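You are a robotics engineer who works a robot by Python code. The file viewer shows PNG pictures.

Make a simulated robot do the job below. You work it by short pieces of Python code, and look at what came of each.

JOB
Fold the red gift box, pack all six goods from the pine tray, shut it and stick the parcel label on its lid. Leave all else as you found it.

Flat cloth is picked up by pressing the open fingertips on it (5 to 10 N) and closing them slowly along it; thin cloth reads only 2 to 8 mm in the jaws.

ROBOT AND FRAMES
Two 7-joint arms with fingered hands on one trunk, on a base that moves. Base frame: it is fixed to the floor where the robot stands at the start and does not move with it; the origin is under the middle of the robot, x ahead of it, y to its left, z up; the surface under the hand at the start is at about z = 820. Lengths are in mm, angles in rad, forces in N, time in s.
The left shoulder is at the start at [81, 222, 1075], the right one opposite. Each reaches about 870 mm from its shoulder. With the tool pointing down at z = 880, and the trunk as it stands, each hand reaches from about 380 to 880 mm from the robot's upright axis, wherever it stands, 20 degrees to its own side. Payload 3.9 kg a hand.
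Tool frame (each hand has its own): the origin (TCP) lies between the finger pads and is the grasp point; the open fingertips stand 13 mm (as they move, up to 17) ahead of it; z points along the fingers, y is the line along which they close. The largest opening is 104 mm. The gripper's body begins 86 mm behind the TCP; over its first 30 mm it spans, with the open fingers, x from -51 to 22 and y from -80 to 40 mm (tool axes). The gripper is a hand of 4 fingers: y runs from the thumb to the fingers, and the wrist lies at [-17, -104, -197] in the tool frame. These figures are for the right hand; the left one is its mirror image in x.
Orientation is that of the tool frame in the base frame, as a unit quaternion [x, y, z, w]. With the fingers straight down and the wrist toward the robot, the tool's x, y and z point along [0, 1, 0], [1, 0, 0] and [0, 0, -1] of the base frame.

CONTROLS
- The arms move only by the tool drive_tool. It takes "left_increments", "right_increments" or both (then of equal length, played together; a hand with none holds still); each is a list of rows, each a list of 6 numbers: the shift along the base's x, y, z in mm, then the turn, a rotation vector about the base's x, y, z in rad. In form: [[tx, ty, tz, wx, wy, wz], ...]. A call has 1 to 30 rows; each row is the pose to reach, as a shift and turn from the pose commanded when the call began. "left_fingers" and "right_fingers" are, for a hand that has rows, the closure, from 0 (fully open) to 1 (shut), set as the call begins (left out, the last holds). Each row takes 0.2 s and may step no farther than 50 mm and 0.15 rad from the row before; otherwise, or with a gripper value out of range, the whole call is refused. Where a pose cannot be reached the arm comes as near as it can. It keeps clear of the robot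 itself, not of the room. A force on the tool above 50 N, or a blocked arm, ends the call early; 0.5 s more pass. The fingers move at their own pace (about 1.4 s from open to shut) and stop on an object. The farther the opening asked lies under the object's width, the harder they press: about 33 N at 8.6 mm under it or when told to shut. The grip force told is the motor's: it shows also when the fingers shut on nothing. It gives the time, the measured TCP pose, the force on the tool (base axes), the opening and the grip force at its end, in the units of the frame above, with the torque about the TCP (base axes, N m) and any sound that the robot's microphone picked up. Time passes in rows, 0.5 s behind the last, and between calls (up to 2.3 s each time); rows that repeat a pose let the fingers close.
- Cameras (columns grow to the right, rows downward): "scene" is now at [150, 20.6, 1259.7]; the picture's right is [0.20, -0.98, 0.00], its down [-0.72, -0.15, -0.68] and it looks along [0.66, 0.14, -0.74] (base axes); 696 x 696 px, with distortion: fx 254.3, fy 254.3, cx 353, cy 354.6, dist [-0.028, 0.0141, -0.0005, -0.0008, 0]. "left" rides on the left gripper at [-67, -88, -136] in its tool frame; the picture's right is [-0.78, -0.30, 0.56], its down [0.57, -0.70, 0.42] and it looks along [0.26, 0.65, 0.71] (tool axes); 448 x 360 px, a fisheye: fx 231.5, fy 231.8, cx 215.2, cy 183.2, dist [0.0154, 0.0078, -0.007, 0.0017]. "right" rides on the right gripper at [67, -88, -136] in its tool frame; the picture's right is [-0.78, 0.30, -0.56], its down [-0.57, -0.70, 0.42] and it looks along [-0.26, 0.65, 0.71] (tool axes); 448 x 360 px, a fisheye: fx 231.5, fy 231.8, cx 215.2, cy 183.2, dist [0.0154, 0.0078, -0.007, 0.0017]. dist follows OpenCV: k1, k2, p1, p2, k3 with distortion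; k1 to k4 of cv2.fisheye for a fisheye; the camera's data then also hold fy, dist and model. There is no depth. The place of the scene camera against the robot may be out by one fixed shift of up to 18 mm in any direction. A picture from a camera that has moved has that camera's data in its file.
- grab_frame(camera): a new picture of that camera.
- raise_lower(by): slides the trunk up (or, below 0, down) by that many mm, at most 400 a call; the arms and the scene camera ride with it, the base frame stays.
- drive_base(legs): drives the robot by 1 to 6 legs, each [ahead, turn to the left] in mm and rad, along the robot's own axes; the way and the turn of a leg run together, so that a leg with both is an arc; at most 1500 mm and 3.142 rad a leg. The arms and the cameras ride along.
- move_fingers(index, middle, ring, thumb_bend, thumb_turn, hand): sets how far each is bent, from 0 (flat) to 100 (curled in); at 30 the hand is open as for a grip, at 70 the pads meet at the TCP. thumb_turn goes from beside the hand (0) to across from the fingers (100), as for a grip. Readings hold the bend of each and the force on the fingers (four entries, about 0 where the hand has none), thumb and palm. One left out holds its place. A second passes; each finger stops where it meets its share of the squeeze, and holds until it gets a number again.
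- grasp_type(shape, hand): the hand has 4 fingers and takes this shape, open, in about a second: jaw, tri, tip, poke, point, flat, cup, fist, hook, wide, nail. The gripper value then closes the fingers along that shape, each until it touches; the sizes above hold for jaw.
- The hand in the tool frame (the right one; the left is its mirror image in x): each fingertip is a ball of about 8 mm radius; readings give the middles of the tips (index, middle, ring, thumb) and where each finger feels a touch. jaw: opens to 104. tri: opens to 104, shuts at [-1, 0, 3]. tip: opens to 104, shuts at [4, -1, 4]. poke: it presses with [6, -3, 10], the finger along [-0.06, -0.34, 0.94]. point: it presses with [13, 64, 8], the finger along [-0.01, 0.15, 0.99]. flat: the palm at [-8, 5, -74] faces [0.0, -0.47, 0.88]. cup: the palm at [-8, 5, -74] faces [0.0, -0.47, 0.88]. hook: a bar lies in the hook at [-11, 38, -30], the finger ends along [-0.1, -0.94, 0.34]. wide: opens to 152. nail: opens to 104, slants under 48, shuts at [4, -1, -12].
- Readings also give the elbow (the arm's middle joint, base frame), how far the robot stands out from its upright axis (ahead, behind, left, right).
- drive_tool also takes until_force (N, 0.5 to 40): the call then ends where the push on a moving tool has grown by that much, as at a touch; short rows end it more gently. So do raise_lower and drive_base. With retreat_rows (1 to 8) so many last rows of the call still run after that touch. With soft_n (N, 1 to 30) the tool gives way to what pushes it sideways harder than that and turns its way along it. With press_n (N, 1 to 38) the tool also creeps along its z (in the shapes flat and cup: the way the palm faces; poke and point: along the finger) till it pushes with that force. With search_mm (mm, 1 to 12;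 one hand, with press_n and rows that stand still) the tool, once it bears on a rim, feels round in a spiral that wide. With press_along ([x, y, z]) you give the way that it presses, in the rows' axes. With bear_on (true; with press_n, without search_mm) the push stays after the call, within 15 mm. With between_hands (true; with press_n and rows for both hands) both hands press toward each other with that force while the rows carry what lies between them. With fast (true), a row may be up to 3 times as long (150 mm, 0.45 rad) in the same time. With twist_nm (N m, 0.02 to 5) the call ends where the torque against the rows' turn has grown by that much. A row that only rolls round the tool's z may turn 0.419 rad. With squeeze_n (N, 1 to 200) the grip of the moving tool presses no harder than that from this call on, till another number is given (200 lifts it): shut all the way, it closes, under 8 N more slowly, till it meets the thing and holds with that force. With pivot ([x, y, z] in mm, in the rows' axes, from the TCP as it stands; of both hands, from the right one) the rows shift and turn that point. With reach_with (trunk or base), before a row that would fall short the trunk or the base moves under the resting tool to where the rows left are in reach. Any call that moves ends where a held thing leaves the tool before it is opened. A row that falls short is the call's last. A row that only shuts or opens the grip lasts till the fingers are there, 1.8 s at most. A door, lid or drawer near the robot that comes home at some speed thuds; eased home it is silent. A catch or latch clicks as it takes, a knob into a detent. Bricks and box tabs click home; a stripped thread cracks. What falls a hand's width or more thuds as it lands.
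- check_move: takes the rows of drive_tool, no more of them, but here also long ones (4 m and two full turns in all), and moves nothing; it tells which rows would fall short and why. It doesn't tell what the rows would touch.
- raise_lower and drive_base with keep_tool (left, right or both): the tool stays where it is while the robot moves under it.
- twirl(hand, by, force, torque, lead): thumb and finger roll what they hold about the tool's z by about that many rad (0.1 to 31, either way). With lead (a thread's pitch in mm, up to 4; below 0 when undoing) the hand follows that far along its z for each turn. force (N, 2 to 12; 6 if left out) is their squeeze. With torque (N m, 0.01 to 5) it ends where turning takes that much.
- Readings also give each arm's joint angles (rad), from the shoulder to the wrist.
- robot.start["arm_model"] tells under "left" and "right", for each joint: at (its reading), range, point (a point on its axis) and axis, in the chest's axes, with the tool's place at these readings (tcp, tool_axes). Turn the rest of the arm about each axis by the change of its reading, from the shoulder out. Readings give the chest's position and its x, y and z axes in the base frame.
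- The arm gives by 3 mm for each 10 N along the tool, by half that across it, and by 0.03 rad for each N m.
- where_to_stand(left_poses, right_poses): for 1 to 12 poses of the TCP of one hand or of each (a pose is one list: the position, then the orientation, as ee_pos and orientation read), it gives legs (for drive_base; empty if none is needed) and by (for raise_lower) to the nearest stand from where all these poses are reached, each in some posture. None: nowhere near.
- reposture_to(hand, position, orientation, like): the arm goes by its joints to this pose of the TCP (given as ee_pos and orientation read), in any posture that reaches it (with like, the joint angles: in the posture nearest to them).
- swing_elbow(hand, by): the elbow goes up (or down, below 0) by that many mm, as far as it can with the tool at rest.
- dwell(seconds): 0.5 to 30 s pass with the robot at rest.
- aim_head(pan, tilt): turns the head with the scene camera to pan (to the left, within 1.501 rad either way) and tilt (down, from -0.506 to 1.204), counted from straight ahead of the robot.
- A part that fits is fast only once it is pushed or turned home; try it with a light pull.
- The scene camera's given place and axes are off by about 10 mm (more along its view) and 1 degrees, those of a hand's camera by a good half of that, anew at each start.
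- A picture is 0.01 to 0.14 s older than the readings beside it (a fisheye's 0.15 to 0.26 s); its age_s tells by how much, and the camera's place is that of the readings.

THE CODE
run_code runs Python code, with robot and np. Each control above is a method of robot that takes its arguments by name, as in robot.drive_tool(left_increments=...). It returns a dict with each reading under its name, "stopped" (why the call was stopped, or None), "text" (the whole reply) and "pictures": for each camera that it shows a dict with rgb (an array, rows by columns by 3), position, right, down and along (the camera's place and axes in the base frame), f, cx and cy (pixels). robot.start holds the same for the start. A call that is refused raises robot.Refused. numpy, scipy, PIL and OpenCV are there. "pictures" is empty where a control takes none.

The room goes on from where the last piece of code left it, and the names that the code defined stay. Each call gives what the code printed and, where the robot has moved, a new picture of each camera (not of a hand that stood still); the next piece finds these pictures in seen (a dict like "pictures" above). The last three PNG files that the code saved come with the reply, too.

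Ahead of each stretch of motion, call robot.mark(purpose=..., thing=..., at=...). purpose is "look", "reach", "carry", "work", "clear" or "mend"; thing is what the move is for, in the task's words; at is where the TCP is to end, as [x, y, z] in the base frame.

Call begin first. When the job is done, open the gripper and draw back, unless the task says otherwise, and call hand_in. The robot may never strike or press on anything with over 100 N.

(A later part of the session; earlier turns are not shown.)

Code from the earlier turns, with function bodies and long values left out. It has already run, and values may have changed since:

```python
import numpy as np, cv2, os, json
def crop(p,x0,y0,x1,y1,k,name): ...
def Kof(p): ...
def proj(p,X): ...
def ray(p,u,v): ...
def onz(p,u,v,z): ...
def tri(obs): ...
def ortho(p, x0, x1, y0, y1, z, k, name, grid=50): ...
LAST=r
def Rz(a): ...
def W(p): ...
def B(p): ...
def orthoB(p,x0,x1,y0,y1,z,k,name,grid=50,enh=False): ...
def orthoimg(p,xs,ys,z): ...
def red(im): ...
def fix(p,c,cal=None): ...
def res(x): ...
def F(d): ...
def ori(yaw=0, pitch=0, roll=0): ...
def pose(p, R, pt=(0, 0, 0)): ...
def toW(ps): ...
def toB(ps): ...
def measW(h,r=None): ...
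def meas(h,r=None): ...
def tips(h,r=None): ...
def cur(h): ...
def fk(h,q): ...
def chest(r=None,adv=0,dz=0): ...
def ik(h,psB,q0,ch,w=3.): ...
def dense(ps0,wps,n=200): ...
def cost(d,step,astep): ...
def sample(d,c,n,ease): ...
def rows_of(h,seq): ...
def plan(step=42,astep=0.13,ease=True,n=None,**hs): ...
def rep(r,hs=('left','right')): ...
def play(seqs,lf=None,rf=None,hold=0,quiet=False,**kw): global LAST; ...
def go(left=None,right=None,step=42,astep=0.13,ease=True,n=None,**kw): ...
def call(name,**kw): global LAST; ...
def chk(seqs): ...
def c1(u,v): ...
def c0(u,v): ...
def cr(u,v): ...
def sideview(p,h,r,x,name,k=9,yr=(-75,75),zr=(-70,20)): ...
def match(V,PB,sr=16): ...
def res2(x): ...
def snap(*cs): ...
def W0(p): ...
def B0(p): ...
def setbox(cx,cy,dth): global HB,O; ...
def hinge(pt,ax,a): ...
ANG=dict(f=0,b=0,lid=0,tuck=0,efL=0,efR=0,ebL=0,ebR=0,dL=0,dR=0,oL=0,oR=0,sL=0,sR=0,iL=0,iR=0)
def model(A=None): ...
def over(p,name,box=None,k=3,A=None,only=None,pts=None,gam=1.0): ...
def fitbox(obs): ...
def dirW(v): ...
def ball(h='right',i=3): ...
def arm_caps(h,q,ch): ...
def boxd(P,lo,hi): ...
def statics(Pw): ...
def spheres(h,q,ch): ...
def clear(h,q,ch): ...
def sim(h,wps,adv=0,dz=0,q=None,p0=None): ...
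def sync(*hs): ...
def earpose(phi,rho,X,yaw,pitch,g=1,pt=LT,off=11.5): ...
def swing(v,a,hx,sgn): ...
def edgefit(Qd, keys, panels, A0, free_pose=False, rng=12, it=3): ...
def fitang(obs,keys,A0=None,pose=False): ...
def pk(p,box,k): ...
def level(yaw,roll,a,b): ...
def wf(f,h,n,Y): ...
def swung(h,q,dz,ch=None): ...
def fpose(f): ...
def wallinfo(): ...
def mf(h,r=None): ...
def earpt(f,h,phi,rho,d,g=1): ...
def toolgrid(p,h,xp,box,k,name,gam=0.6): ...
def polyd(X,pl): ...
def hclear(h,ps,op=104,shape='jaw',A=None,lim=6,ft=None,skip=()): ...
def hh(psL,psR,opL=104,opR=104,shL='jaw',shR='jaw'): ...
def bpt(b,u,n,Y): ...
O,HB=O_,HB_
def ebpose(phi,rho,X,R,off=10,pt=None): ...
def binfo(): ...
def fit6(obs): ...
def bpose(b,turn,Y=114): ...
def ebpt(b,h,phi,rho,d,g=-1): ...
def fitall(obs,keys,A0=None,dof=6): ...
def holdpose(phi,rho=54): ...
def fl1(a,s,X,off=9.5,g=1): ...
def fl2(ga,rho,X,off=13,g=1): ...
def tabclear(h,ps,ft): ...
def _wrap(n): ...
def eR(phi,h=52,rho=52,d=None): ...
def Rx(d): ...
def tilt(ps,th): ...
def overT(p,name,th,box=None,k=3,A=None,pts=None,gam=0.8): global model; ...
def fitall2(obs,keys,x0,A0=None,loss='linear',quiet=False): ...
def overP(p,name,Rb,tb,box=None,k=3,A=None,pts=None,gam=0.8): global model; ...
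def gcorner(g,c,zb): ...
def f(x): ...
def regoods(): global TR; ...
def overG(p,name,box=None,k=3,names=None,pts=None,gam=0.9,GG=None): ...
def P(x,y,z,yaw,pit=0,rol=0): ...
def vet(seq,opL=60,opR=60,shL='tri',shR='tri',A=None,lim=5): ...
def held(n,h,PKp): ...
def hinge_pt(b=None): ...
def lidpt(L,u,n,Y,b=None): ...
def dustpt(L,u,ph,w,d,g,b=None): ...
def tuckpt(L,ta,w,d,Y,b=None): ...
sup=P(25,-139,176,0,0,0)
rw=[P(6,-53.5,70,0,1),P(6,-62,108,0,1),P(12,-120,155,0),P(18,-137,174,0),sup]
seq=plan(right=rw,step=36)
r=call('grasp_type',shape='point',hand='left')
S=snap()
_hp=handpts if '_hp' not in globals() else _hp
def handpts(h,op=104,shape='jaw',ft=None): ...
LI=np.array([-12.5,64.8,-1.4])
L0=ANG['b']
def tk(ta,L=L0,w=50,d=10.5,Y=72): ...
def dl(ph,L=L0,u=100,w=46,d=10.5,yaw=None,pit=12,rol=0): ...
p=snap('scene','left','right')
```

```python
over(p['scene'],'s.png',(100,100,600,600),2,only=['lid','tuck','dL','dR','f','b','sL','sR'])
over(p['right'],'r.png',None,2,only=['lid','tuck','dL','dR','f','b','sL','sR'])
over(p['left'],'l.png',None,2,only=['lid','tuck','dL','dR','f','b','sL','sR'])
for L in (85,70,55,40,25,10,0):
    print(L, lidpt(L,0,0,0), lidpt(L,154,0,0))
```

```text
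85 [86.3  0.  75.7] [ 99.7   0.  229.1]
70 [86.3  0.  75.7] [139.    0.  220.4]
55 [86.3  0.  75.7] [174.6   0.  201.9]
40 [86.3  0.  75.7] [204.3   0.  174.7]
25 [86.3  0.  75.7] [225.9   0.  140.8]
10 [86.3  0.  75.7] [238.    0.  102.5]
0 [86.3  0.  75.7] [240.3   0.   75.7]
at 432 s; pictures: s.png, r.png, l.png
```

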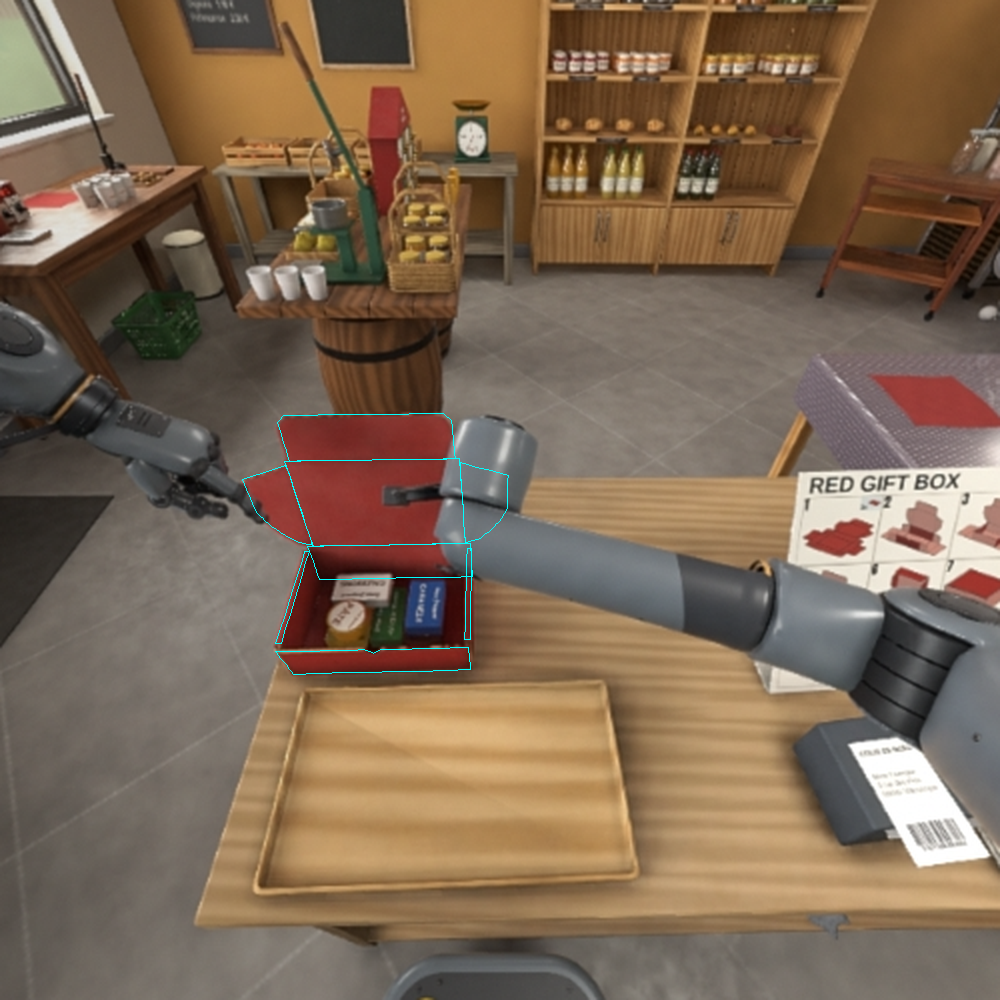

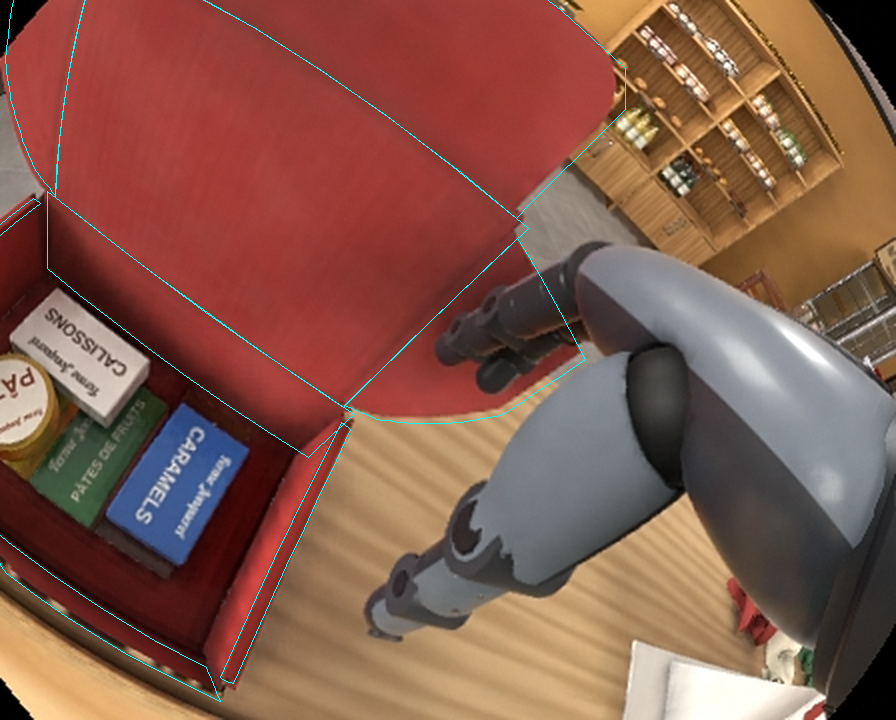

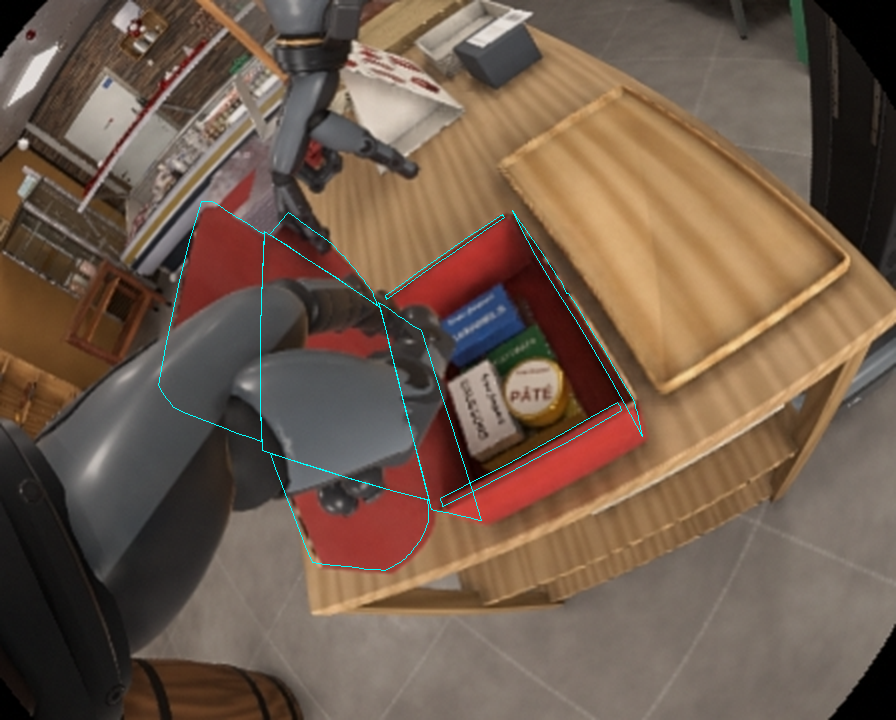

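```python
def simq(h,wps,dz=0,q=None,p0=None,show=True):
    q=np.array(LAST[h+'_joint angles']) if q is None else q; ch=chest(dz=dz)
    if p0 is None:
        p0=cur(h)
        q,e,pts=ik(h,p0,q,ch); q,e,pts=ik(h,p0,q,ch)
    out=[]
    for w in wps:
        d=dense(p0,[w]); c=cost(d,50,0.2); worst=0; cl={}
        for ps in sample(d,c,max(1,int(np.ceil(c[-1]))),False):
            q,e,pts=ik(h,ps,q,ch); worst=max(worst,e)
            for o,v in clear(h,q,ch).items():
                if o not in cl or v[0]<cl[o][0]: cl[o]=v
        if show: print(h,w[0].round(),'err %.1f/%.1f'%(e,worst),'q',[round(float(v),2) for v in q],'elb',pts[3].round(),cl)
        p0=w
    return q
for dz in (-70,-140,-200):
    print('dz',dz)
    simq('left',[tk(-18),tk(50),tk(112),dl(-18,yaw=-85),dl(50,yaw=-85),dl(100,yaw=-85)],dz=dz)
```

```text
dz -70
left [134. 137. 263.] err 16.9/16.9 q [1.42, 0.73, -1.67, 0.13, -0.42, 1.65, 1.41] elb [-207.  171.  420.] {}
left [ 65. 136. 256.] err 0.1/0.1 q [1.29, 1.26, -1.51, 1.0, -0.41, 1.25, 1.62] elb [-291.  295.  448.] {}
left [ 30. 130. 198.] err 0.0/0.0 q [0.99, 1.47, -1.4, 1.43, -0.19, 0.84, 1.5] elb [-357.  339.  433.] {}
left [126. 217. 158.] err 29.4/29.4 q [1.31, 0.82, -2.54, 0.27, 0.57, 1.52, 1.04] elb [-233.  218.  382.] {}
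left [ 74. 213. 159.] err 0.7/14.7 q [1.26, 0.84, -2.55, 0.28, 0.62, 1.66, 1.01] elb [-241.  228.  375.] {}
left [ 55. 177. 156.] err 0.1/0.1 q [1.48, 1.02, -2.5, 0.82, 0.51, 1.43, 0.9] elb [-250.  251.  445.] {}
dz -140
left [134. 137. 263.] err 19.5/19.5 q [1.56, 0.77, -2.08, 0.16, -0.06, 1.7, 1.46] elb [-209.  174.  382.] {}
left [ 65. 136. 256.] err 0.1/0.1 q [1.67, 1.29, -1.97, 1.04, -0.15, 1.28, 1.59] elb [-293.  283.  442.] {}
left [ 30. 130. 198.] err 0.0/0.0 q [1.52, 1.56, -1.92, 1.51, -0.0, 0.86, 1.49] elb [-360.  331.  430.] {}
left [126. 217. 158.] err 25.0/25.0 q [1.41, 0.86, -2.55, 0.27, 0.53, 1.61, 1.12] elb [-230.  220.  343.] {}
left [ 74. 213. 159.] err 0.1/9.7 q [1.5, 0.99, -2.52, 0.55, 0.47, 1.62, 1.05] elb [-245.  243.  377.] {}
left [ 55. 177. 156.] err 0.1/0.1 q [1.63, 1.12, -2.48, 0.91, 0.41, 1.45, 1.0] elb [-264.  261.  417.] {}
dz -200
left [134. 137. 263.] err 24.8/24.8 q [1.71, 0.79, -2.55, 0.23, 0.35, 1.72, 1.47] elb [-215.  179.  359.] {}
left [ 65. 136. 256.] err 0.1/0.1 q [2.03, 1.2, -2.5, 1.03, 0.18, 1.35, 1.51] elb [-293.  252.  442.] {}
left [ 30. 130. 198.] err 0.0/0.0 q [2.07, 1.52, -2.49, 1.53, 0.19, 0.91, 1.45] elb [-363.  311.  429.] {}
left [126. 217. 158.] err 25.1/25.1 q [1.5, 0.89, -2.54, 0.26, 0.5, 1.67, 1.19] elb [-230.  220.  308.] {}
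left [ 74. 213. 159.] err 0.1/9.3 q [1.61, 1.03, -2.52, 0.56, 0.42, 1.67, 1.12] elb [-249.  245.  347.] {}
left [ 55. 177. 156.] err 0.1/0.1 q [1.75, 1.17, -2.49, 0.93, 0.36, 1.49, 1.09] elb [-274.  263.  384.] {}
at 432 s; pictures: none, as the robot has not moved
```

```python
qL=np.array(LAST['left_joint angles'])
def tryp(ps,A,dz,q=qL):
    ch=chest(dz=dz); q1,e,pts=ik('left',ps,q,ch); q1,e,pts=ik('left',ps,q1,ch)
    c=hclear('left',ps,104,'point',A=A,lim=8,skip=('base','efL','efR','ebL','ebR','oL','oR'))
    return e,q1,c
for dz in (0,-70,-140):
  print('dz',dz)
  for yaw in (-45,-55,-65,-75):
    for pit,rol in ((5,-4),(0,0),(-10,0)):
        e,q,c=tryp(pose(tuckpt(L0,-14,50,10.5,72),ori(yaw,pit,rol),LI),{},dz)
        e2,q2,c2=tryp(pose(dustpt(L0,108,-14,48,10.5,1),ori(yaw,pit,rol),LI),{},dz)
        print(yaw,pit,rol,'tk %.1f'%e,q.round(1),c,'| dl %.1f'%e2,q2.round(1),c2)
```

```text
dz 0
-45 5 -4 tk 0.0 [ 0.7  1.  -0.4  1.1 -1.5  1.2  2.4] {'idx1-tuck': 6, 'idx2-tuck': 6, 'midC-tuck': 7, 'th3-tuck': 0} | dl 0.0 [ 0.6  1.  -0.4  0.9 -1.4  1.1  2. ] {'idx1-dL': 5, 'idx2-dL': 5, 'th3-dL': 0}
-45 0 0 tk 0.0 [ 0.8  1.  -0.5  1.2 -1.6  1.2  2.4] {'idx1-tuck': 7, 'idx2-tuck': 7, 'th3-tuck': -1} | dl 0.0 [ 0.6  1.  -0.5  1.  -1.5  1.1  2.1] {'idx1-dL': 6, 'idx2-dL': 6, 'th3-dL': 0}
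-45 -10 0 tk 0.0 [ 0.9  1.  -0.6  1.1 -1.7  1.4  2.5] {'th3-tuck': -1} | dl 0.0 [ 0.8  1.  -0.6  0.9 -1.6  1.2  2.2] {'th3-dL': 0}
-55 5 -4 tk 0.0 [ 0.8  0.9 -0.5  0.9 -1.4  1.3  2.1] {'idx1-tuck': 8, 'idx2-tuck': 8, 'th3-tuck': -4} | dl 0.0 [ 0.8  0.9 -0.5  0.6 -1.4  1.3  1.8] {'idx1-dL': 7, 'idx2-dL': 7, 'th3-dL': -1}
-55 0 0 tk 0.0 [ 0.9  1.  -0.5  1.  -1.5  1.3  2.2] {'idx1-tuck': 8, 'idx2-tuck': 8, 'th3-tuck': -4} | dl 0.0 [ 0.8  0.9 -0.5  0.7 -1.4  1.2  1.9] {'idx1-dL': 6, 'idx2-dL': 6, 'th3-dL': -2}
-55 -10 0 tk 0.0 [ 1.   0.9 -0.6  0.9 -1.6  1.4  2.3] {'th3-tuck': -2} | dl 0.0 [ 0.9  0.9 -0.6  0.7 -1.6  1.3  2. ] {'th3-dL': 0}
-65 5 -4 tk 0.0 [ 1.   0.8 -0.5  0.7 -1.4  1.4  1.9] {'th3-tuck': -7} | dl 1.8 [ 1.1  0.7 -0.6  0.1 -1.4  1.4  1.4] {'th3-dL': 0}
-65 0 0 tk 0.0 [ 1.   0.9 -0.5  0.8 -1.5  1.4  1.9] {'th3-tuck': -7} | dl 0.0 [ 0.9  0.8 -0.5  0.4 -1.4  1.4  1.6] {'idx1-dL': 7, 'idx2-dL': 7, 'th3-dL': -1}
-65 -10 0 tk 0.0 [ 1.1  0.9 -0.6  0.7 -1.6  1.5  2. ] {'th3-tuck': -2} | dl 0.0 [ 1.   0.8 -0.6  0.5 -1.6  1.4  1.7] {'th3-dL': 1}
-75 5 -4 tk 0.0 [ 1.2  0.7 -0.6  0.2 -1.4  1.6  1.5] {'th3-tuck': -2} | dl 18.1 [ 1.2  0.8 -2.5  0.3  0.5  1.4  1.2] {'th3-dL': 4}
-75 0 0 tk 0.0 [ 1.1  0.8 -0.6  0.5 -1.5  1.5  1.6] {'th3-tuck': -3} | dl 10.0 [ 1.1  0.7 -1.1  0.1 -1.   1.5  1.3] {'th3-dL': 3}
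-75 -10 0 tk 0.0 [ 1.2  0.8 -0.7  0.5 -1.6  1.5  1.7] {'th3-tuck': -1} | dl 4.4 [ 1.2  0.7 -0.7  0.1 -1.6  1.5  1.3] {'th3-dL': 3}
dz -70
-45 5 -4 tk 0.0 [ 0.8  1.1 -0.4  1.1 -1.5  1.3  2.5] {'idx1-tuck': 6, 'idx2-tuck': 6, 'midC-tuck': 7, 'th3-tuck': 0} | dl 0.0 [ 0.7  1.  -0.4  1.  -1.4  1.2  2.1] {'idx1-dL': 5, 'idx2-dL': 5, 'th3-dL': 0}
-45 0 0 tk 0.0 [ 0.9  1.1 -0.5  1.2 -1.6  1.3  2.5] {'idx1-tuck': 7, 'idx2-tuck': 7, 'th3-tuck': -1} | dl 0.0 [ 0.7  1.1 -0.4  1.  -1.5  1.2  2.2] {'idx1-dL': 6, 'idx2-dL': 6, 'th3-dL': 0}
-45 -10 0 tk 0.0 [ 1.1  1.  -0.6  1.  -1.7  1.5  2.5] {'th3-tuck': -1} | dl 0.0 [ 0.9  1.1 -0.5  1.  -1.6  1.3  2.3] {'th3-dL': 0}
-55 5 -4 tk 0.0 [ 0.9  1.  -0.5  0.9 -1.4  1.4  2.2] {'idx1-tuck': 8, 'idx2-tuck': 8, 'th3-tuck': -4} | dl 0.0 [ 0.8  1.  -0.5  0.7 -1.4  1.4  1.9] {'idx1-dL': 7, 'idx2-dL': 7, 'th3-dL': -1}
-55 0 0 tk 0.0 [ 1.   1.  -0.5  1.  -1.5  1.4  2.2] {'idx1-tuck': 8, 'idx2-tuck': 8, 'th3-tuck': -4} | dl 0.0 [ 0.8  1.  -0.5  0.8 -1.4  1.3  2. ] {'idx1-dL': 6, 'idx2-dL': 6, 'th3-dL': -2}
-55 -10 0 tk 0.0 [ 1.1  1.  -0.6  0.9 -1.6  1.5  2.3] {'th3-tuck': -2} | dl 0.0 [ 1.   1.  -0.6  0.8 -1.6  1.4  2. ] {'th3-dL': 0}
-65 5 -4 tk 0.0 [ 1.1  0.9 -0.5  0.7 -1.4  1.5  2. ] {'th3-tuck': -7} | dl 0.0 [ 1.   0.9 -0.5  0.4 -1.4  1.5  1.6] {'th3-dL': 0}
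-65 0 0 tk 0.0 [ 1.1  0.9 -0.5  0.8 -1.5  1.5  2. ] {'th3-tuck': -7} | dl 0.0 [ 1.   0.9 -0.5  0.5 -1.4  1.5  1.7] {'idx1-dL': 7, 'idx2-dL': 7, 'th3-dL': -1}
-65 -10 0 tk 0.0 [ 1.2  0.9 -0.6  0.7 -1.6  1.6  2. ] {'th3-tuck': -2} | dl 0.0 [ 1.1  0.9 -0.6  0.6 -1.6  1.5  1.8] {'th3-dL': 1}
-75 5 -4 tk 0.0 [ 1.3  0.8 -0.6  0.3 -1.4  1.7  1.6] {'th3-tuck': -2} | dl 11.6 [ 1.3  0.8 -2.3  0.2  0.3  1.5  1.3] {'th3-dL': 4}
-75 0 0 tk 0.0 [ 1.2  0.8 -0.6  0.5 -1.5  1.6  1.7] {'th3-tuck': -3} | dl 3.6 [ 1.2  0.8 -0.7  0.1 -1.4  1.6  1.3] {'th3-dL': 3}
-75 -10 0 tk 0.0 [ 1.3  0.8 -0.7  0.4 -1.6  1.6  1.8] {'th3-tuck': -1} | dl 0.1 [ 1.3  0.8 -0.7  0.1 -1.6  1.6  1.4] {'th3-dL': 3}
dz -140
-45 5 -4 tk 0.0 [ 1.   1.1 -0.4  1.1 -1.5  1.4  2.5] {'idx1-tuck': 6, 'idx2-tuck': 6, 'midC-tuck': 7, 'th3-tuck': 0} | dl 0.0 [ 0.8  1.1 -0.4  1.  -1.4  1.3  2.2] {'idx1-dL': 5, 'idx2-dL': 5, 'th3-dL': 0}
-45 0 0 tk 0.0 [ 1.   1.1 -0.5  1.1 -1.6  1.4  2.5] {'idx1-tuck': 7, 'idx2-tuck': 7, 'th3-tuck': -1} | dl 0.0 [ 0.8  1.1 -0.4  1.  -1.5  1.3  2.3] {'idx1-dL': 6, 'idx2-dL': 6, 'th3-dL': 0}
-45 -10 0 tk 0.0 [ 1.2  1.  -0.6  1.  -1.7  1.6  2.5] {'th3-tuck': -1} | dl 0.0 [ 1.   1.1 -0.5  0.9 -1.6  1.5  2.3] {'th3-dL': 0}
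-55 5 -4 tk 0.0 [ 1.1  1.  -0.5  0.9 -1.4  1.5  2.3] {'idx1-tuck': 8, 'idx2-tuck': 8, 'th3-tuck': -4} | dl 0.0 [ 0.9  1.  -0.4  0.8 -1.4  1.4  2. ] {'idx1-dL': 7, 'idx2-dL': 7, 'th3-dL': -1}
-55 0 0 tk 0.0 [ 1.1  1.  -0.5  0.9 -1.5  1.5  2.3] {'idx1-tuck': 8, 'idx2-tuck': 8, 'th3-tuck': -4} | dl 0.0 [ 0.9  1.1 -0.5  0.8 -1.4  1.4  2. ] {'idx1-dL': 6, 'idx2-dL': 6, 'th3-dL': -2}
-55 -10 0 tk 0.0 [ 1.3  1.  -0.6  0.8 -1.6  1.6  2.3] {'th3-tuck': -2} | dl 0.0 [ 1.1  1.  -0.6  0.8 -1.6  1.5  2.1] {'th3-dL': 0}
-65 5 -4 tk 0.0 [ 1.2  0.9 -0.5  0.6 -1.4  1.6  2. ] {'th3-tuck': -7} | dl 0.0 [ 1.1  0.9 -0.5  0.4 -1.4  1.6  1.7] {'th3-dL': 0}
-65 0 0 tk 0.0 [ 1.2  0.9 -0.5  0.7 -1.5  1.6  2. ] {'th3-tuck': -7} | dl 0.0 [ 1.1  1.  -0.5  0.6 -1.4  1.5  1.8] {'idx1-dL': 7, 'idx2-dL': 7, 'th3-dL': -1}
-65 -10 0 tk 0.0 [ 1.4  0.9 -0.6  0.6 -1.6  1.7  2. ] {'th3-tuck': -2} | dl 0.0 [ 1.2  1.  -0.6  0.5 -1.6  1.6  1.8] {'th3-dL': 1}
-75 5 -4 tk 0.4 [ 1.5  0.7 -0.6  0.1 -1.5  1.7  1.6] {'th3-tuck': -2} | dl 10.8 [ 1.3  0.9 -1.8  0.2 -0.3  1.6  1.4] {'th3-dL': 4}
-75 0 0 tk 0.0 [ 1.4  0.8 -0.6  0.4 -1.5  1.7  1.7] {'th3-tuck': -3} | dl 2.0 [ 1.3  0.8 -0.6  0.1 -1.5  1.7  1.4] {'th3-dL': 3}
-75 -10 0 tk 0.0 [ 1.5  0.8 -0.7  0.2 -1.6  1.7  1.7] {'th3-tuck': -1} | dl 0.1 [ 1.4  0.8 -0.7  0.1 -1.6  1.7  1.5] {'th3-dL': 3}
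at 432 s; pictures: none, as the robot has not moved
```

```python
for s in handpts('left',104,'tip'): 
    if s[0] in('idx3','th3','midC'): print(s)
print(LAST['right_fingertips'] if 'right_fingertips' in LAST else [k for k in LAST if k.startswith('right')])
print(tips('right'))
print(hclear('right',cur('right'),92,'tri',lim=10))
```

```text
('idx3', array([-12.,  62., -12.]), np.float64(8.5))
('idx3', array([-12. ,  60.8,  -4.2]), np.float64(8.2))
('midC', array([ 11.,  33., -68.]), np.float64(9.5))
('midC', array([ 11. ,  29.3, -54. ]), np.float64(9.333333333333334))
('midC', array([ 11. ,  25.7, -40. ]), np.float64(9.166666666666666))
('midC', array([ 11.,  22., -26.]), np.float64(9.0))
('midC', array([ 11.,  22., -26.]), np.float64(9.0))
('midC', array([ 11. ,  13.3, -32.7]), np.float64(8.666666666666666))
('midC', array([ 11. ,   4.7, -39.3]), np.float64(8.333333333333334))
('midC', array([ 11.,  -4., -46.]), np.float64(8.0))
('th3', array([ -0., -62., -18.]), np.float64(9.0))
('th3', array([ -0. , -61. ,  -7.8]), np.float64(8.3))
[[11.4, 53.2, 5.0], [-10.7, 54.9, 4.6], [-30.5, -6.8, -54.4], [-0.7, -55.4, 3.4]]
[[  79.  -126.4  171.6]
 [  80.7 -148.5  172. ]
 [  18.7 -168.3  230.7]
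 [ -29.6 -138.4  172.8]]
{'idx2-lid': 10, 'idx3-lid': 10, 'idx1-dR': 7, 'idx2-dR': 3, 'idx3-dR': 3, 'idxT-dR': 6, 'mid1-dR': 7, 'mid2-dR': 3, 'mid3-dR': 3, 'midT-dR': 6}
at 432 s; pictures: none, as the robot has not moved
```

```python
LT=np.array([-12,59.5,3.5])
SK=('base','efL','efR','ebL','ebR','oL','oR')
def tk(ta,L=L0,w=51,d=9.8,Y=-50):
    t=max(ta,0)/103; return pose(tuckpt(L,ta,w,d,Y),ori(-58,-8+18*t,0),LT)
def dl(ph,L=L0,u=None,w=None,d=9.8):
    t=max(ph,0)/104; u=102+16*t if u is None else u; w=50-10*t*t if w is None else w
    return pose(dustpt(L,u,ph,w,d,1),ori(-55-12*t,3+19*t,0),LT)
for ta in (-12,0,20,40,60,80,103):
    ps=tk(ta); print(ta,ps[0].round(),hclear('left',ps,104,'tip',A={'tuck':max(ta,0)},lim=8,skip=SK),hh(ps,cur('right'),104,92,'tip','tri'))
for ph in (-14,0,20,40,60,80,104):
    ps=dl(ph); print(ph,ps[0].round(),hclear('left',ps,104,'tip',A={'tuck':55,'dL':max(ph,0)},lim=8,skip=SK))
w1=[pose((55,55,305),ori(-68,-4,0),LT),pose((104,-25,320),ori(-59,-8,0),LT),pose((123,-47,303),ori(-58,-8,0),LT),tk(-10)]
s1=plan(left=w1); vet(s1,104,92,'tip','tri',lim=8)
q=simq('left',w1+[tk(50),tk(103),pose((72,0,303),ori(-56,3,0),LT),pose((122,135,268),ori(-55,3,0),LT),dl(-14),dl(30),dl(60),dl(104)])
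```

```text
-12 [103.   6. 287.] {} (88, 'idxT', 'idx1')
0 [ 93.   6. 291.] {'idx2-tuck': 1, 'idx3-tuck': 1, 'idxT-tuck': 0} (83, 'idxT', 'palm')
20 [ 74.   6. 289.] {'idx2-tuck': 6, 'idx3-tuck': 3, 'idxT-tuck': 0} (74, 'idxT', 'palm')
40 [ 57.   7. 281.] {'idx3-tuck': 5, 'idxT-tuck': 0} (66, 'idxT', 'palm')
60 [ 42.   7. 267.] {'idx3-tuck': 7, 'idxT-tuck': 0} (60, 'idxT', 'palm')
80 [ 31.   7. 249.] {'idx3-tuck': 8, 'idxT-tuck': 0} (57, 'idx3', 'palm')
103 [ 26.   7. 225.] {'idx3-tuck': 8, 'idxT-tuck': 0} (57, 'idx2', 'palm')
-14 [ 92. 215. 176.] {'idx1-dL': 5, 'idx2-dL': 5}
0 [ 80. 219. 177.] {'idx1-dL': -4, 'idx2-dL': -4, 'idx3-dL': -1, 'idxT-dL': 0}
20 [ 65. 220. 178.] {'idx1-dL': 0, 'idx2-dL': -3, 'idx3-dL': -1, 'idxT-dL': 0}
40 [ 52. 214. 178.] {'idx1-dL': 4, 'idx2-dL': -1, 'idx3-dL': -1, 'idxT-dL': 0}
60 [ 43. 202. 179.] {'idx2-dL': 0, 'idx3-dL': 0, 'idxT-dL': 0}
80 [ 40. 188. 179.] {'idx2-dL': 1, 'idx3-dL': 1, 'idxT-dL': 0}
104 [ 44. 170. 178.] {'idx2-dL': 4, 'idx3-dL': 2, 'idxT-dL': 0}
rows 8 hand-hand (87, 'idxT', 'idx1', 7)
left [ 44. 114. 313.] err 0.0/0.0 q [0.86, 1.05, -0.5, 1.19, -1.47, 1.46, 2.15] elb [-295.  288.  429.] {}
left [ 84.  31. 332.] err 0.0/0.0 q [1.09, 0.87, -0.63, 1.08, -1.64, 1.43, 2.44] elb [-244.  234.  448.] {}
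left [102.   9. 315.] err 0.0/0.0 q [1.12, 0.79, -0.66, 0.98, -1.68, 1.39, 2.44] elb [-231.  212.  446.] {}
left [101.   6. 288.] err 0.0/0.0 q [1.08, 0.78, -0.67, 0.99, -1.69, 1.35, 2.43] elb [-234.  212.  434.] {}
left [ 49.   7. 275.] err 0.0/0.0 q [0.81, 0.93, -0.55, 1.36, -1.61, 1.21, 2.5] elb [-287.  267.  398.] {}
left [ 26.   7. 225.] err 0.0/0.0 q [0.56, 0.93, -0.47, 1.48, -1.55, 1.01, 2.38] elb [-335.  285.  356.] {}
left [ 49.  56. 303.] err 0.0/0.0 q [0.76, 1.02, -0.46, 1.37, -1.53, 1.23, 2.45] elb [-306.  290.  407.] {}
left [ 98. 191. 268.] err 0.0/0.0 q [0.82, 0.99, -0.43, 0.87, -1.45, 1.32, 2.01] elb [-293.  280.  413.] {}
left [ 92. 215. 176.] err 0.0/0.0 q [0.73, 0.9, -0.43, 0.73, -1.43, 1.23, 1.81] elb [-298.  269.  381.] {}
left [ 59. 217. 178.] err 0.0/0.0 q [0.56, 0.95, -0.33, 0.89, -1.33, 1.25, 1.75] elb [-335.  290.  364.] {}
left [ 43. 202. 179.] err 0.0/0.0 q [0.48, 0.94, -0.27, 0.95, -1.26, 1.26, 1.68] elb [-351.  292.  350.] {}
left [ 44. 170. 178.] err 0.0/0.0 q [0.48, 0.85, -0.24, 0.91, -1.19, 1.31, 1.56] elb [-345.  277.  334.] {}
at 432 s; pictures: none, as the robot has not moved
```

```python
def dl(ph,L=L0,u=None,w=None,d=9.8):
    t=max(ph,0)/104; u=105+13*t if u is None else u; w=50-10*t*t if w is None else w
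    return pose(dustpt(L,u,ph,w,d,1),ori(-52-15*t,-7+29*t,-7+3*t),LT)
for ph in (-14,0,20,40,60,80,104):
    ps=dl(ph); print(ph,ps[0].round(),hclear('left',ps,104,'tip',A={'tuck':55,'dL':max(ph,0)},lim=8,skip=SK))
w2=[pose((66,-20,298),ori(-56,3,0),LT),pose((100,70,300),ori(-54,-2,-3),LT),pose((126,150,245),ori(-52,-7,-7),LT),dl(-12)]
d=dense(tk(103),w2); c=cost(d,20,0.1)
for ps in sample(d,c,20,False): print((ps[0]+ps[1]@LT).round(),hclear('left',ps,104,'tip',A={'tuck':55},lim=10,skip=SK))
q=simq('left',[tk(103)]+w2+[dl(30),dl(60),dl(104)])
```

```text
-14 [ 91. 213. 188.] {}
0 [ 79. 217. 189.] {'idx1-dL': 2, 'idx2-dL': 1, 'idx3-dL': 2, 'idxT-dL': 0}
20 [ 64. 219. 187.] {'idx1-dL': 4, 'idx2-dL': 0, 'idx3-dL': 1, 'idxT-dL': 0}
40 [ 50. 213. 185.] {'idx1-dL': 7, 'idx2-dL': 0, 'idx3-dL': 0, 'idxT-dL': 0}
60 [ 41. 202. 183.] {'idx2-dL': 0, 'idx3-dL': 0, 'idxT-dL': 0}
80 [ 38. 187. 181.] {'idx2-dL': 2, 'idx3-dL': 1, 'idxT-dL': 0}
104 [ 43. 169. 177.] {'idx2-dL': 4, 'idx3-dL': 2, 'idxT-dL': 0}
[ 51. -44. 246.] {'idx1-tuck': -5, 'idx2-tuck': -9, 'idx3-tuck': -4, 'idxT-tuck': 9, 'midC-tuck': -9, 'ringC-tuck': 3}
[ 55. -38. 260.] {'idx1-tuck': 9, 'idx2-tuck': -3, 'idx3-tuck': -9, 'idxT-tuck': -5, 'midC-tuck': 2}
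[ 59. -31. 273.] {'idx3-tuck': 5, 'idxT-tuck': -1}
[ 63. -25. 287.] {}
[ 67. -16. 298.] {}
[ 74.   1. 298.] {}
[ 80.  17. 299.] {}
[ 86.  32. 299.] {}
[ 92.  48. 300.] {}
[ 98.  65. 300.] {}
[103.  80. 293.] {}
[108.  94. 284.] {}
[112. 108. 274.] {}
[117. 121. 265.] {}
[122. 136. 255.] {}
[126. 150. 245.] {}
[123. 152. 228.] {}
[121. 155. 212.] {}
[118. 157. 195.] {}
[115. 160. 179.] {}
left [ 26.   7. 225.] err 0.0/0.0 q [0.56, 0.93, -0.47, 1.48, -1.55, 1.0, 2.38] elb [-335.  285.  356.] {}
left [ 43.  36. 298.] err 0.0/0.0 q [0.76, 1.01, -0.48, 1.42, -1.56, 1.21, 2.5] elb [-305.  287.  404.] {}
left [ 75. 125. 305.] err 0.0/0.0 q [0.87, 1.01, -0.49, 1.08, -1.51, 1.37, 2.31] elb [-288.  280.  426.] {}
left [100. 204. 254.] err 0.1/0.1 q [1.02, 0.9, -0.56, 0.56, -1.55, 1.46, 2.02] elb [-254.  245.  438.] {}
left [ 89. 214. 188.] err 0.0/0.0 q [0.92, 0.86, -0.55, 0.54, -1.53, 1.38, 1.94] elb [-264.  246.  410.] {}
left [ 57. 217. 186.] err 0.0/0.0 q [0.68, 0.96, -0.42, 0.8, -1.41, 1.35, 1.89] elb [-312.  283.  383.] {}
left [ 41. 202. 183.] err 0.0/0.0 q [0.55, 0.94, -0.32, 0.9, -1.3, 1.33, 1.79] elb [-336.  289.  362.] {}
left [ 43. 169. 177.] err 0.0/0.0 q [0.52, 0.84, -0.25, 0.84, -1.19, 1.36, 1.59] elb [-335.  271.  337.] {}
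at 432 s; pictures: none, as the robot has not moved
```

```python
robot.mark(purpose='reach',thing='tuck flap of the lid',at=[float(v) for v in W(tk(-10)[0])])
r=call('grasp_type',shape='tip',hand='left'); print(r['left_fingertips'],r['left_gripper_width'])
ft=np.array(r['left_fingertips'])[0]
assert np.linalg.norm(ft-LT)<5
r=go(left=w1,step=40)
print(tips('left'))
robot.mark(purpose='work',thing='tuck flap of the lid',at=[float(v) for v in W(tk(103)[0])])
r=go(left=[tk(a) for a in range(0,104,10)]+[tk(103)],step=14,hold=1)
print(tips('left')); rep(r,['right']); print(tips('right'))
```

```text
[[-11.1, 58.4, 3.0], [11.4, -4.5, -46.6], [29.8, -9.1, -54.6], [-0.5, -56.2, 3.4]] 97.9
   left joints allow a turn about the tool's z of [0.698, -0.349]
t=435.6 left: tcp [100.8   5.9 288.9] dev [-0.4 -0.   1.2] F [0.3 0.1 0. ] w 97.0 ff [0.1, 0.1, 0.0, 0.0, 0.0, 0.1] elb [-235.7  210.   436. ]
[[121.8 -48.7 277.7]
 [111.1   9.3 335.1]
 [127.   21.7 342.3]
 [ 67.8  56.2 296.2]]
   left_touch [[-16.4, 58.4, 3.9], None, None, [4.7, -35.5, -56.1]]
   right_touch [[19.3, 53.0, -37.0], None, None, None]
   left joints allow a turn about the tool's z of [5.585, -0.349]
t=438.4 left: tcp [ 26.9   4.7 234. ] dev [ 0.5 -1.9  9.2] F [ 5.3  1.6 10.3] w 104.0 ff [10.4, 0.0, 0.1, 0.0, 2.3, 0.1] elb [-336.   286.8  358.9]
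[[ 49.8 -52.2 244.4]
 [ 28.6  21.3 278.4]
 [ 43.   36.1 284.5]
 [ -5.8  54.7 221.3]]
   left_touch [[-16.4, 58.4, 3.9], None, None, [4.7, -35.5, -56.1]]
   right_touch [[19.3, 53.0, -37.0], None, None, None]
   left joints allow a turn about the tool's z of [5.585, -0.349]
t=438.4 right: tcp [  22.6 -138.9  174.9] dev [-2.4  0.1 -1.1] F [-6.4 -3.  -2.3] w 90.7 ff [6.7, 0.0, 0.0, 0.1, 0.0, 0.0] elb [-266.1 -453.4  344.9]
[[  74.8 -127.6  171.2]
 [  77.4 -149.8  170.6]
 [  15.3 -169.4  229.2]
 [ -32.8 -139.3  171.2]]
at 438 s; pictures: scene, right, left
```

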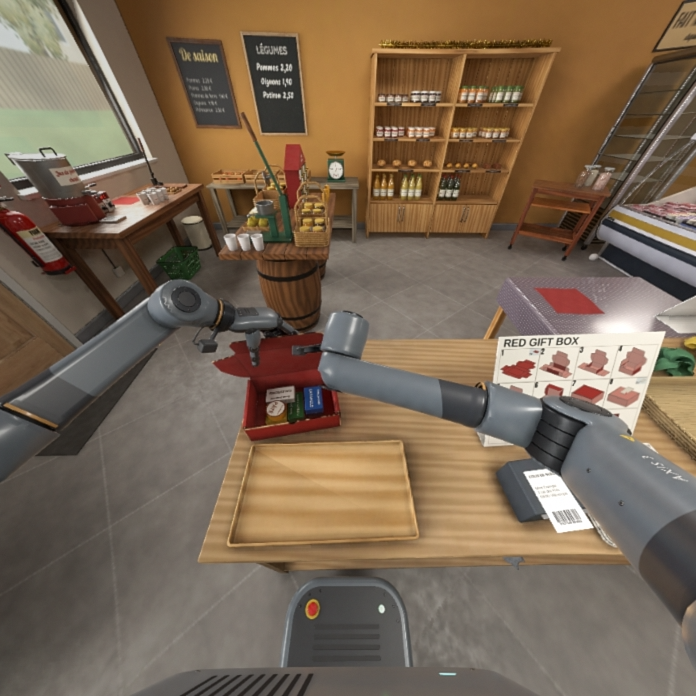

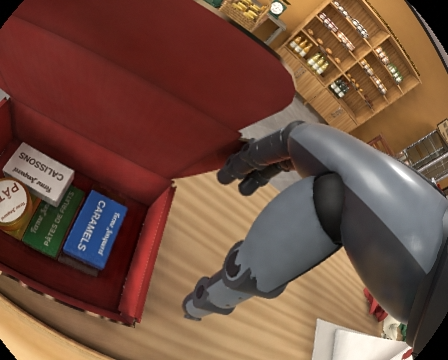

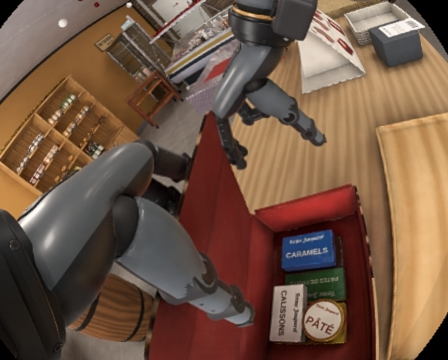

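```python
p=snap()
A={'lid':8,'tuck':65,'dR':-30}
on=['lid','tuck','dL','dR','f','b','sL','sR']
over(p['scene'],'s.png',(190,290,390,460),5,A=A,only=on,gam=0.7)
over(p['right'],'r.png',None,3,A=A,only=on,gam=0.7)
over(p['left'],'l.png',None,3,A=A,only=on,gam=0.7)
pp,R=meas('left'); print(pp+R@np.array([-16.4,58.4,3.9]),pp+R@np.array([4.7,-35.5,-56.1]))
pp,R=meas('right'); print(pp+R@np.array([19.3,53,-37]))
```

```text
[ 45.  -52.8 241.7] [  5.9  45.8 282. ]
[  75.4 -119.8  212.2]
at 438 s; pictures: s.png, r.png, l.png
```

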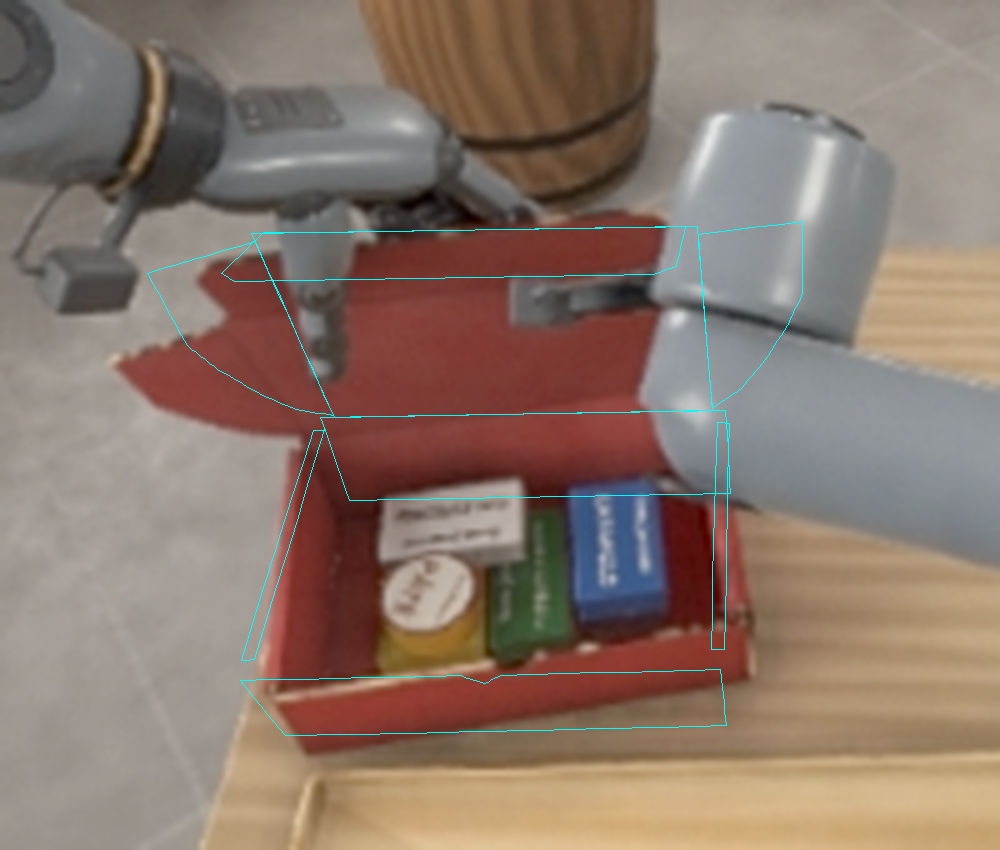

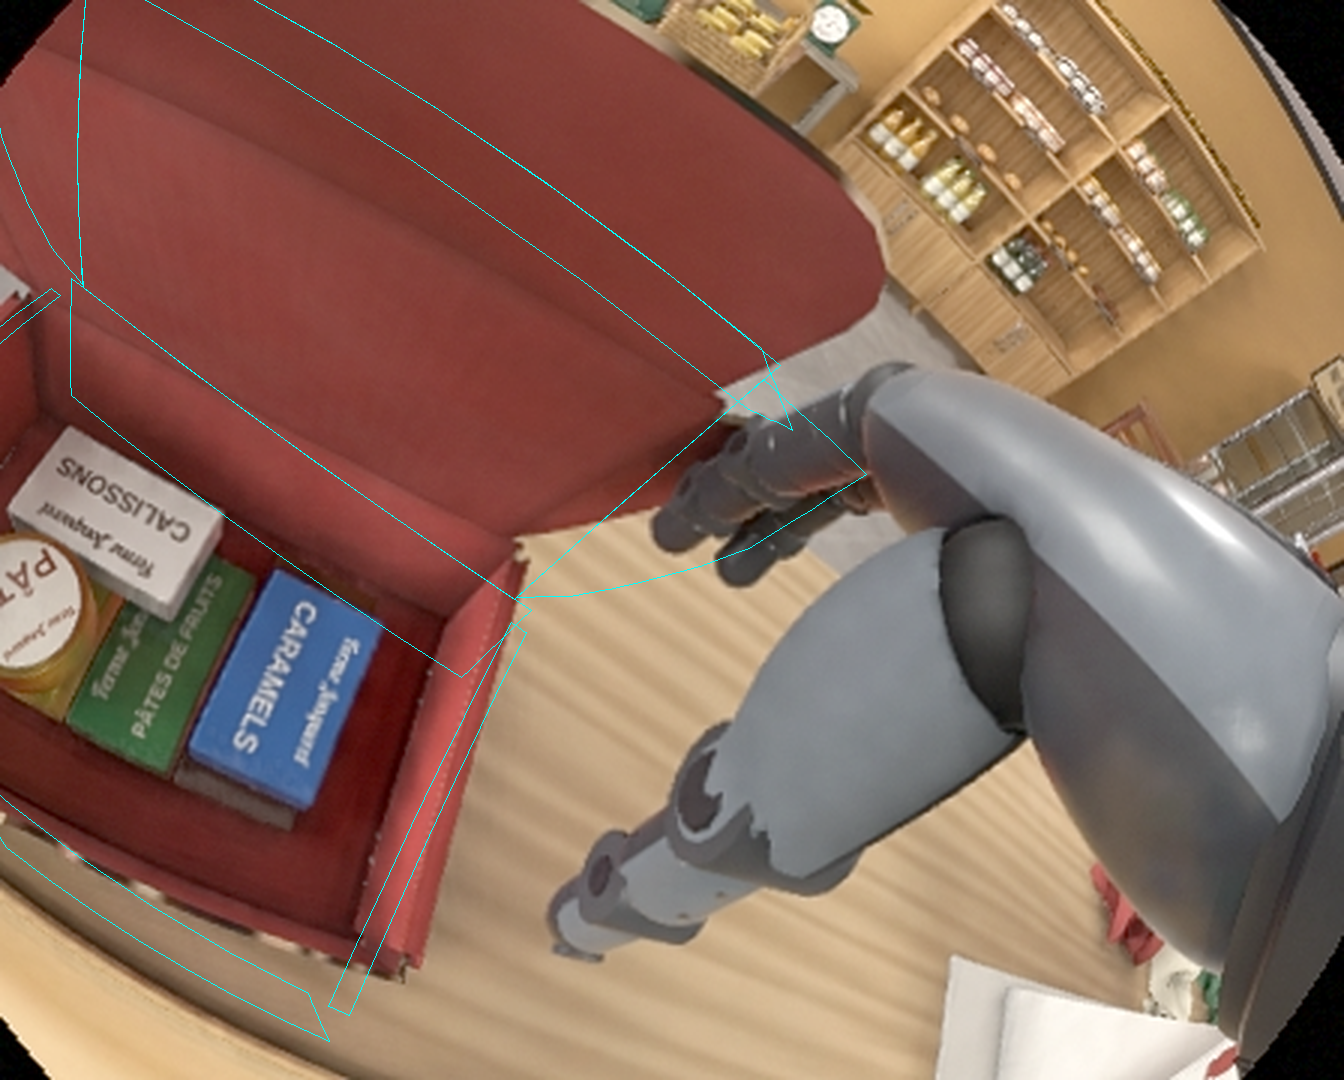

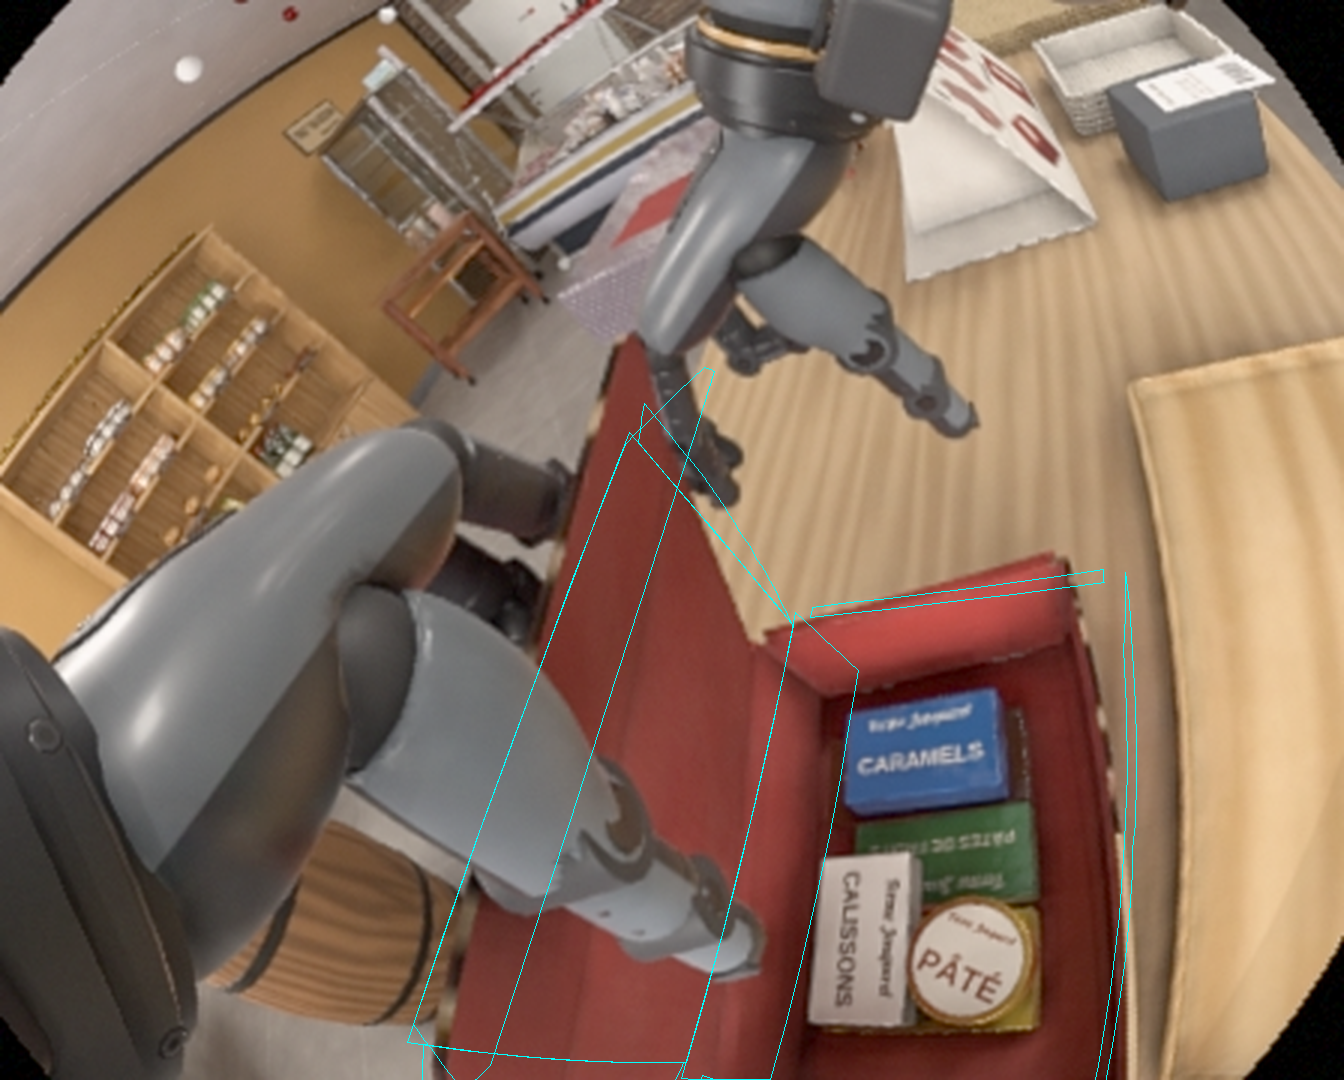

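```python
S=pk(p['scene'],(190,290),5); Rr=pk(p['right'],(0,0),3); Ll=pk(p['left'],(0,0),3)
obs=[S(750,622)+('f',1),S(268,700)+('f',5),S(750,677)+('f',0),S(305,753)+('f',6),S(300,435)+('lid',3),S(198,275)+('tuck',4),S(115,365)+('dL',5),
     Rr(515,540)+('lid',0),Rr(725,403)+('lid',1),Rr(882,290)+('tuck',1),Rr(398,982)+('f',1),
     Ll(752,640)+('lid',0),Ll(1070,565)+('f',1)]
x=fitall(obs,['b','lid','tuck','dL'],A0={'lid':20,'tuck':20},dof=3)
```

```text
pose [ 7.6 -0.8  8.7] {'b': 85.6, 'lid': 22.3, 'tuck': 9.1, 'dL': 5.9} 
res [[-0.9, 0.2], [-0.5, -0.5], [-0.5, 0.9], [0.4, -0.2], [2.3, -0.6], [-1.4, -1.1], [-1.4, 0.0], [-1.6, -0.4], [0.5, 0.0], [1.3, 1.0], [0.1, 0.3], [0.0, 3.4], [-0.6, -2.6]]
at 438 s; pictures: none, as the robot has not moved
```

```python
setbox(x[0],x[1],x[2]); regoods(); ANG['b']=85.5; L0=85.5
def wrench(h,r=None):
    r=r or LAST; p_,R_=meas(h,r); F=-np.array(r[h+'_ft_force'])@Rz(HB); M=-np.array(r[h+'_ft_torque'])@Rz(HB)*1000
    return p_,F,M
print([k for k in LAST if k.startswith('left')])
tot=0
for h in('left','right'):
    p_,F,M=wrench(h); Mh=M+np.cross(p_-hinge_pt(),F); Mc=M+np.cross(p_-lidpt(108,154,0,0),F); M0=M+np.cross(p_,F)
    print(h,p_,F,M,'hinge',-Mh[1],'crease',-Mc[1],'yaw',M0[2])
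print(tips('left'),tips('right'))
A={'lid':22.3,'tuck':9,'dR':-30,'dL':3}
over(p['scene'],'s.png',(190,290,390,460),5,A=A,only=on,gam=0.7)
over(p['right'],'r.png',None,3,A=A,only=on,gam=0.7)
```

```text
box now [-60.4 191.7   0. ] 13.105160029298341
['left_ee_pos', 'left_orientation', 'left_ft_force', 'left_torque', 'left_gripper_width', 'left_gripper_force', 'left_shape', 'left_bend', 'left_finger forces', 'left_fingertips', 'left_touch', 'left_joint angles', 'left_elbow', "left joints allow a turn about the tool's z of"]
Traceback (most recent call last):
  File "code192", line 8, in <module>
    p_,F,M=wrench(h); Mh=M+np.cross(p_-hinge_pt(),F); Mc=M+np.cross(p_-lidpt(108,154,0,0),F); M0=M+np.cross(p_,F)
           ~~~~~~^^^
  File "code192", line 3, in wrench
    r=r or LAST; p_,R_=meas(h,r); F=-np.array(r[h+'_ft_force'])@Rz(HB); M=-np.array(r[h+'_ft_torque'])@Rz(HB)*1000
                                                                                    ~^^^^^^^^^^^^^^^^
KeyError: 'left_ft_torque'
at 438 s; pictures: none, as the robot has not moved
```

```python
def wrench(h,r=None):
    r=r or LAST; p_,R_=meas(h,r); F=-np.array(r[h+'_ft_force'])@Rz(HB); M=-np.array(r[h+'_torque'])@Rz(HB)*1000
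    return p_,F,M
for h in('left','right'):
    p_,F,M=wrench(h); Mh=M+np.cross(p_-hinge_pt(),F); Mc=M+np.cross(p_-lidpt(108,154,0,0),F); M0=M+np.cross(p_,F)
    print(h,p_,F,M,'hinge',-Mh[1],'crease',-Mc[1],'yaw',M0[2])
print(tips('left'),tips('right'))
A={'lid':22.3,'tuck':9,'dR':-30,'dL':3}
over(p['scene'],'s.png',(190,290,390,460),5,A=A,only=on,gam=0.7)
over(p['right'],'r.png',None,3,A=A,only=on,gam=0.7)
```

```text
left [ 19.9   2.5 234. ] [ -5.4  -0.8 -10.3] [ 541.6  100.1 -450. ] hinge 1440.0976576191918 crease 152.88158550864551 yaw -452.09305805927346
right [  -6.1 -138.7  174.9] [6.8 2.  2.3] [-53.7 104.   60. ] hinge -989.5400937834518 crease 116.12062905602242 yaw 991.57138696831
[[ 33.9 -57.2 244.4]
 [ 24.1  18.7 278.4]
 [ 40.6  31.1 284.5]
 [ -4.9  56.9 221.3]] [[  47.3 -135.5  171.2]
 [  46.5 -157.8  170.6]
 [ -17.8 -167.8  229.2]
 [ -60.9 -130.8  171.2]]
at 438 s; pictures: s.png, r.png
```

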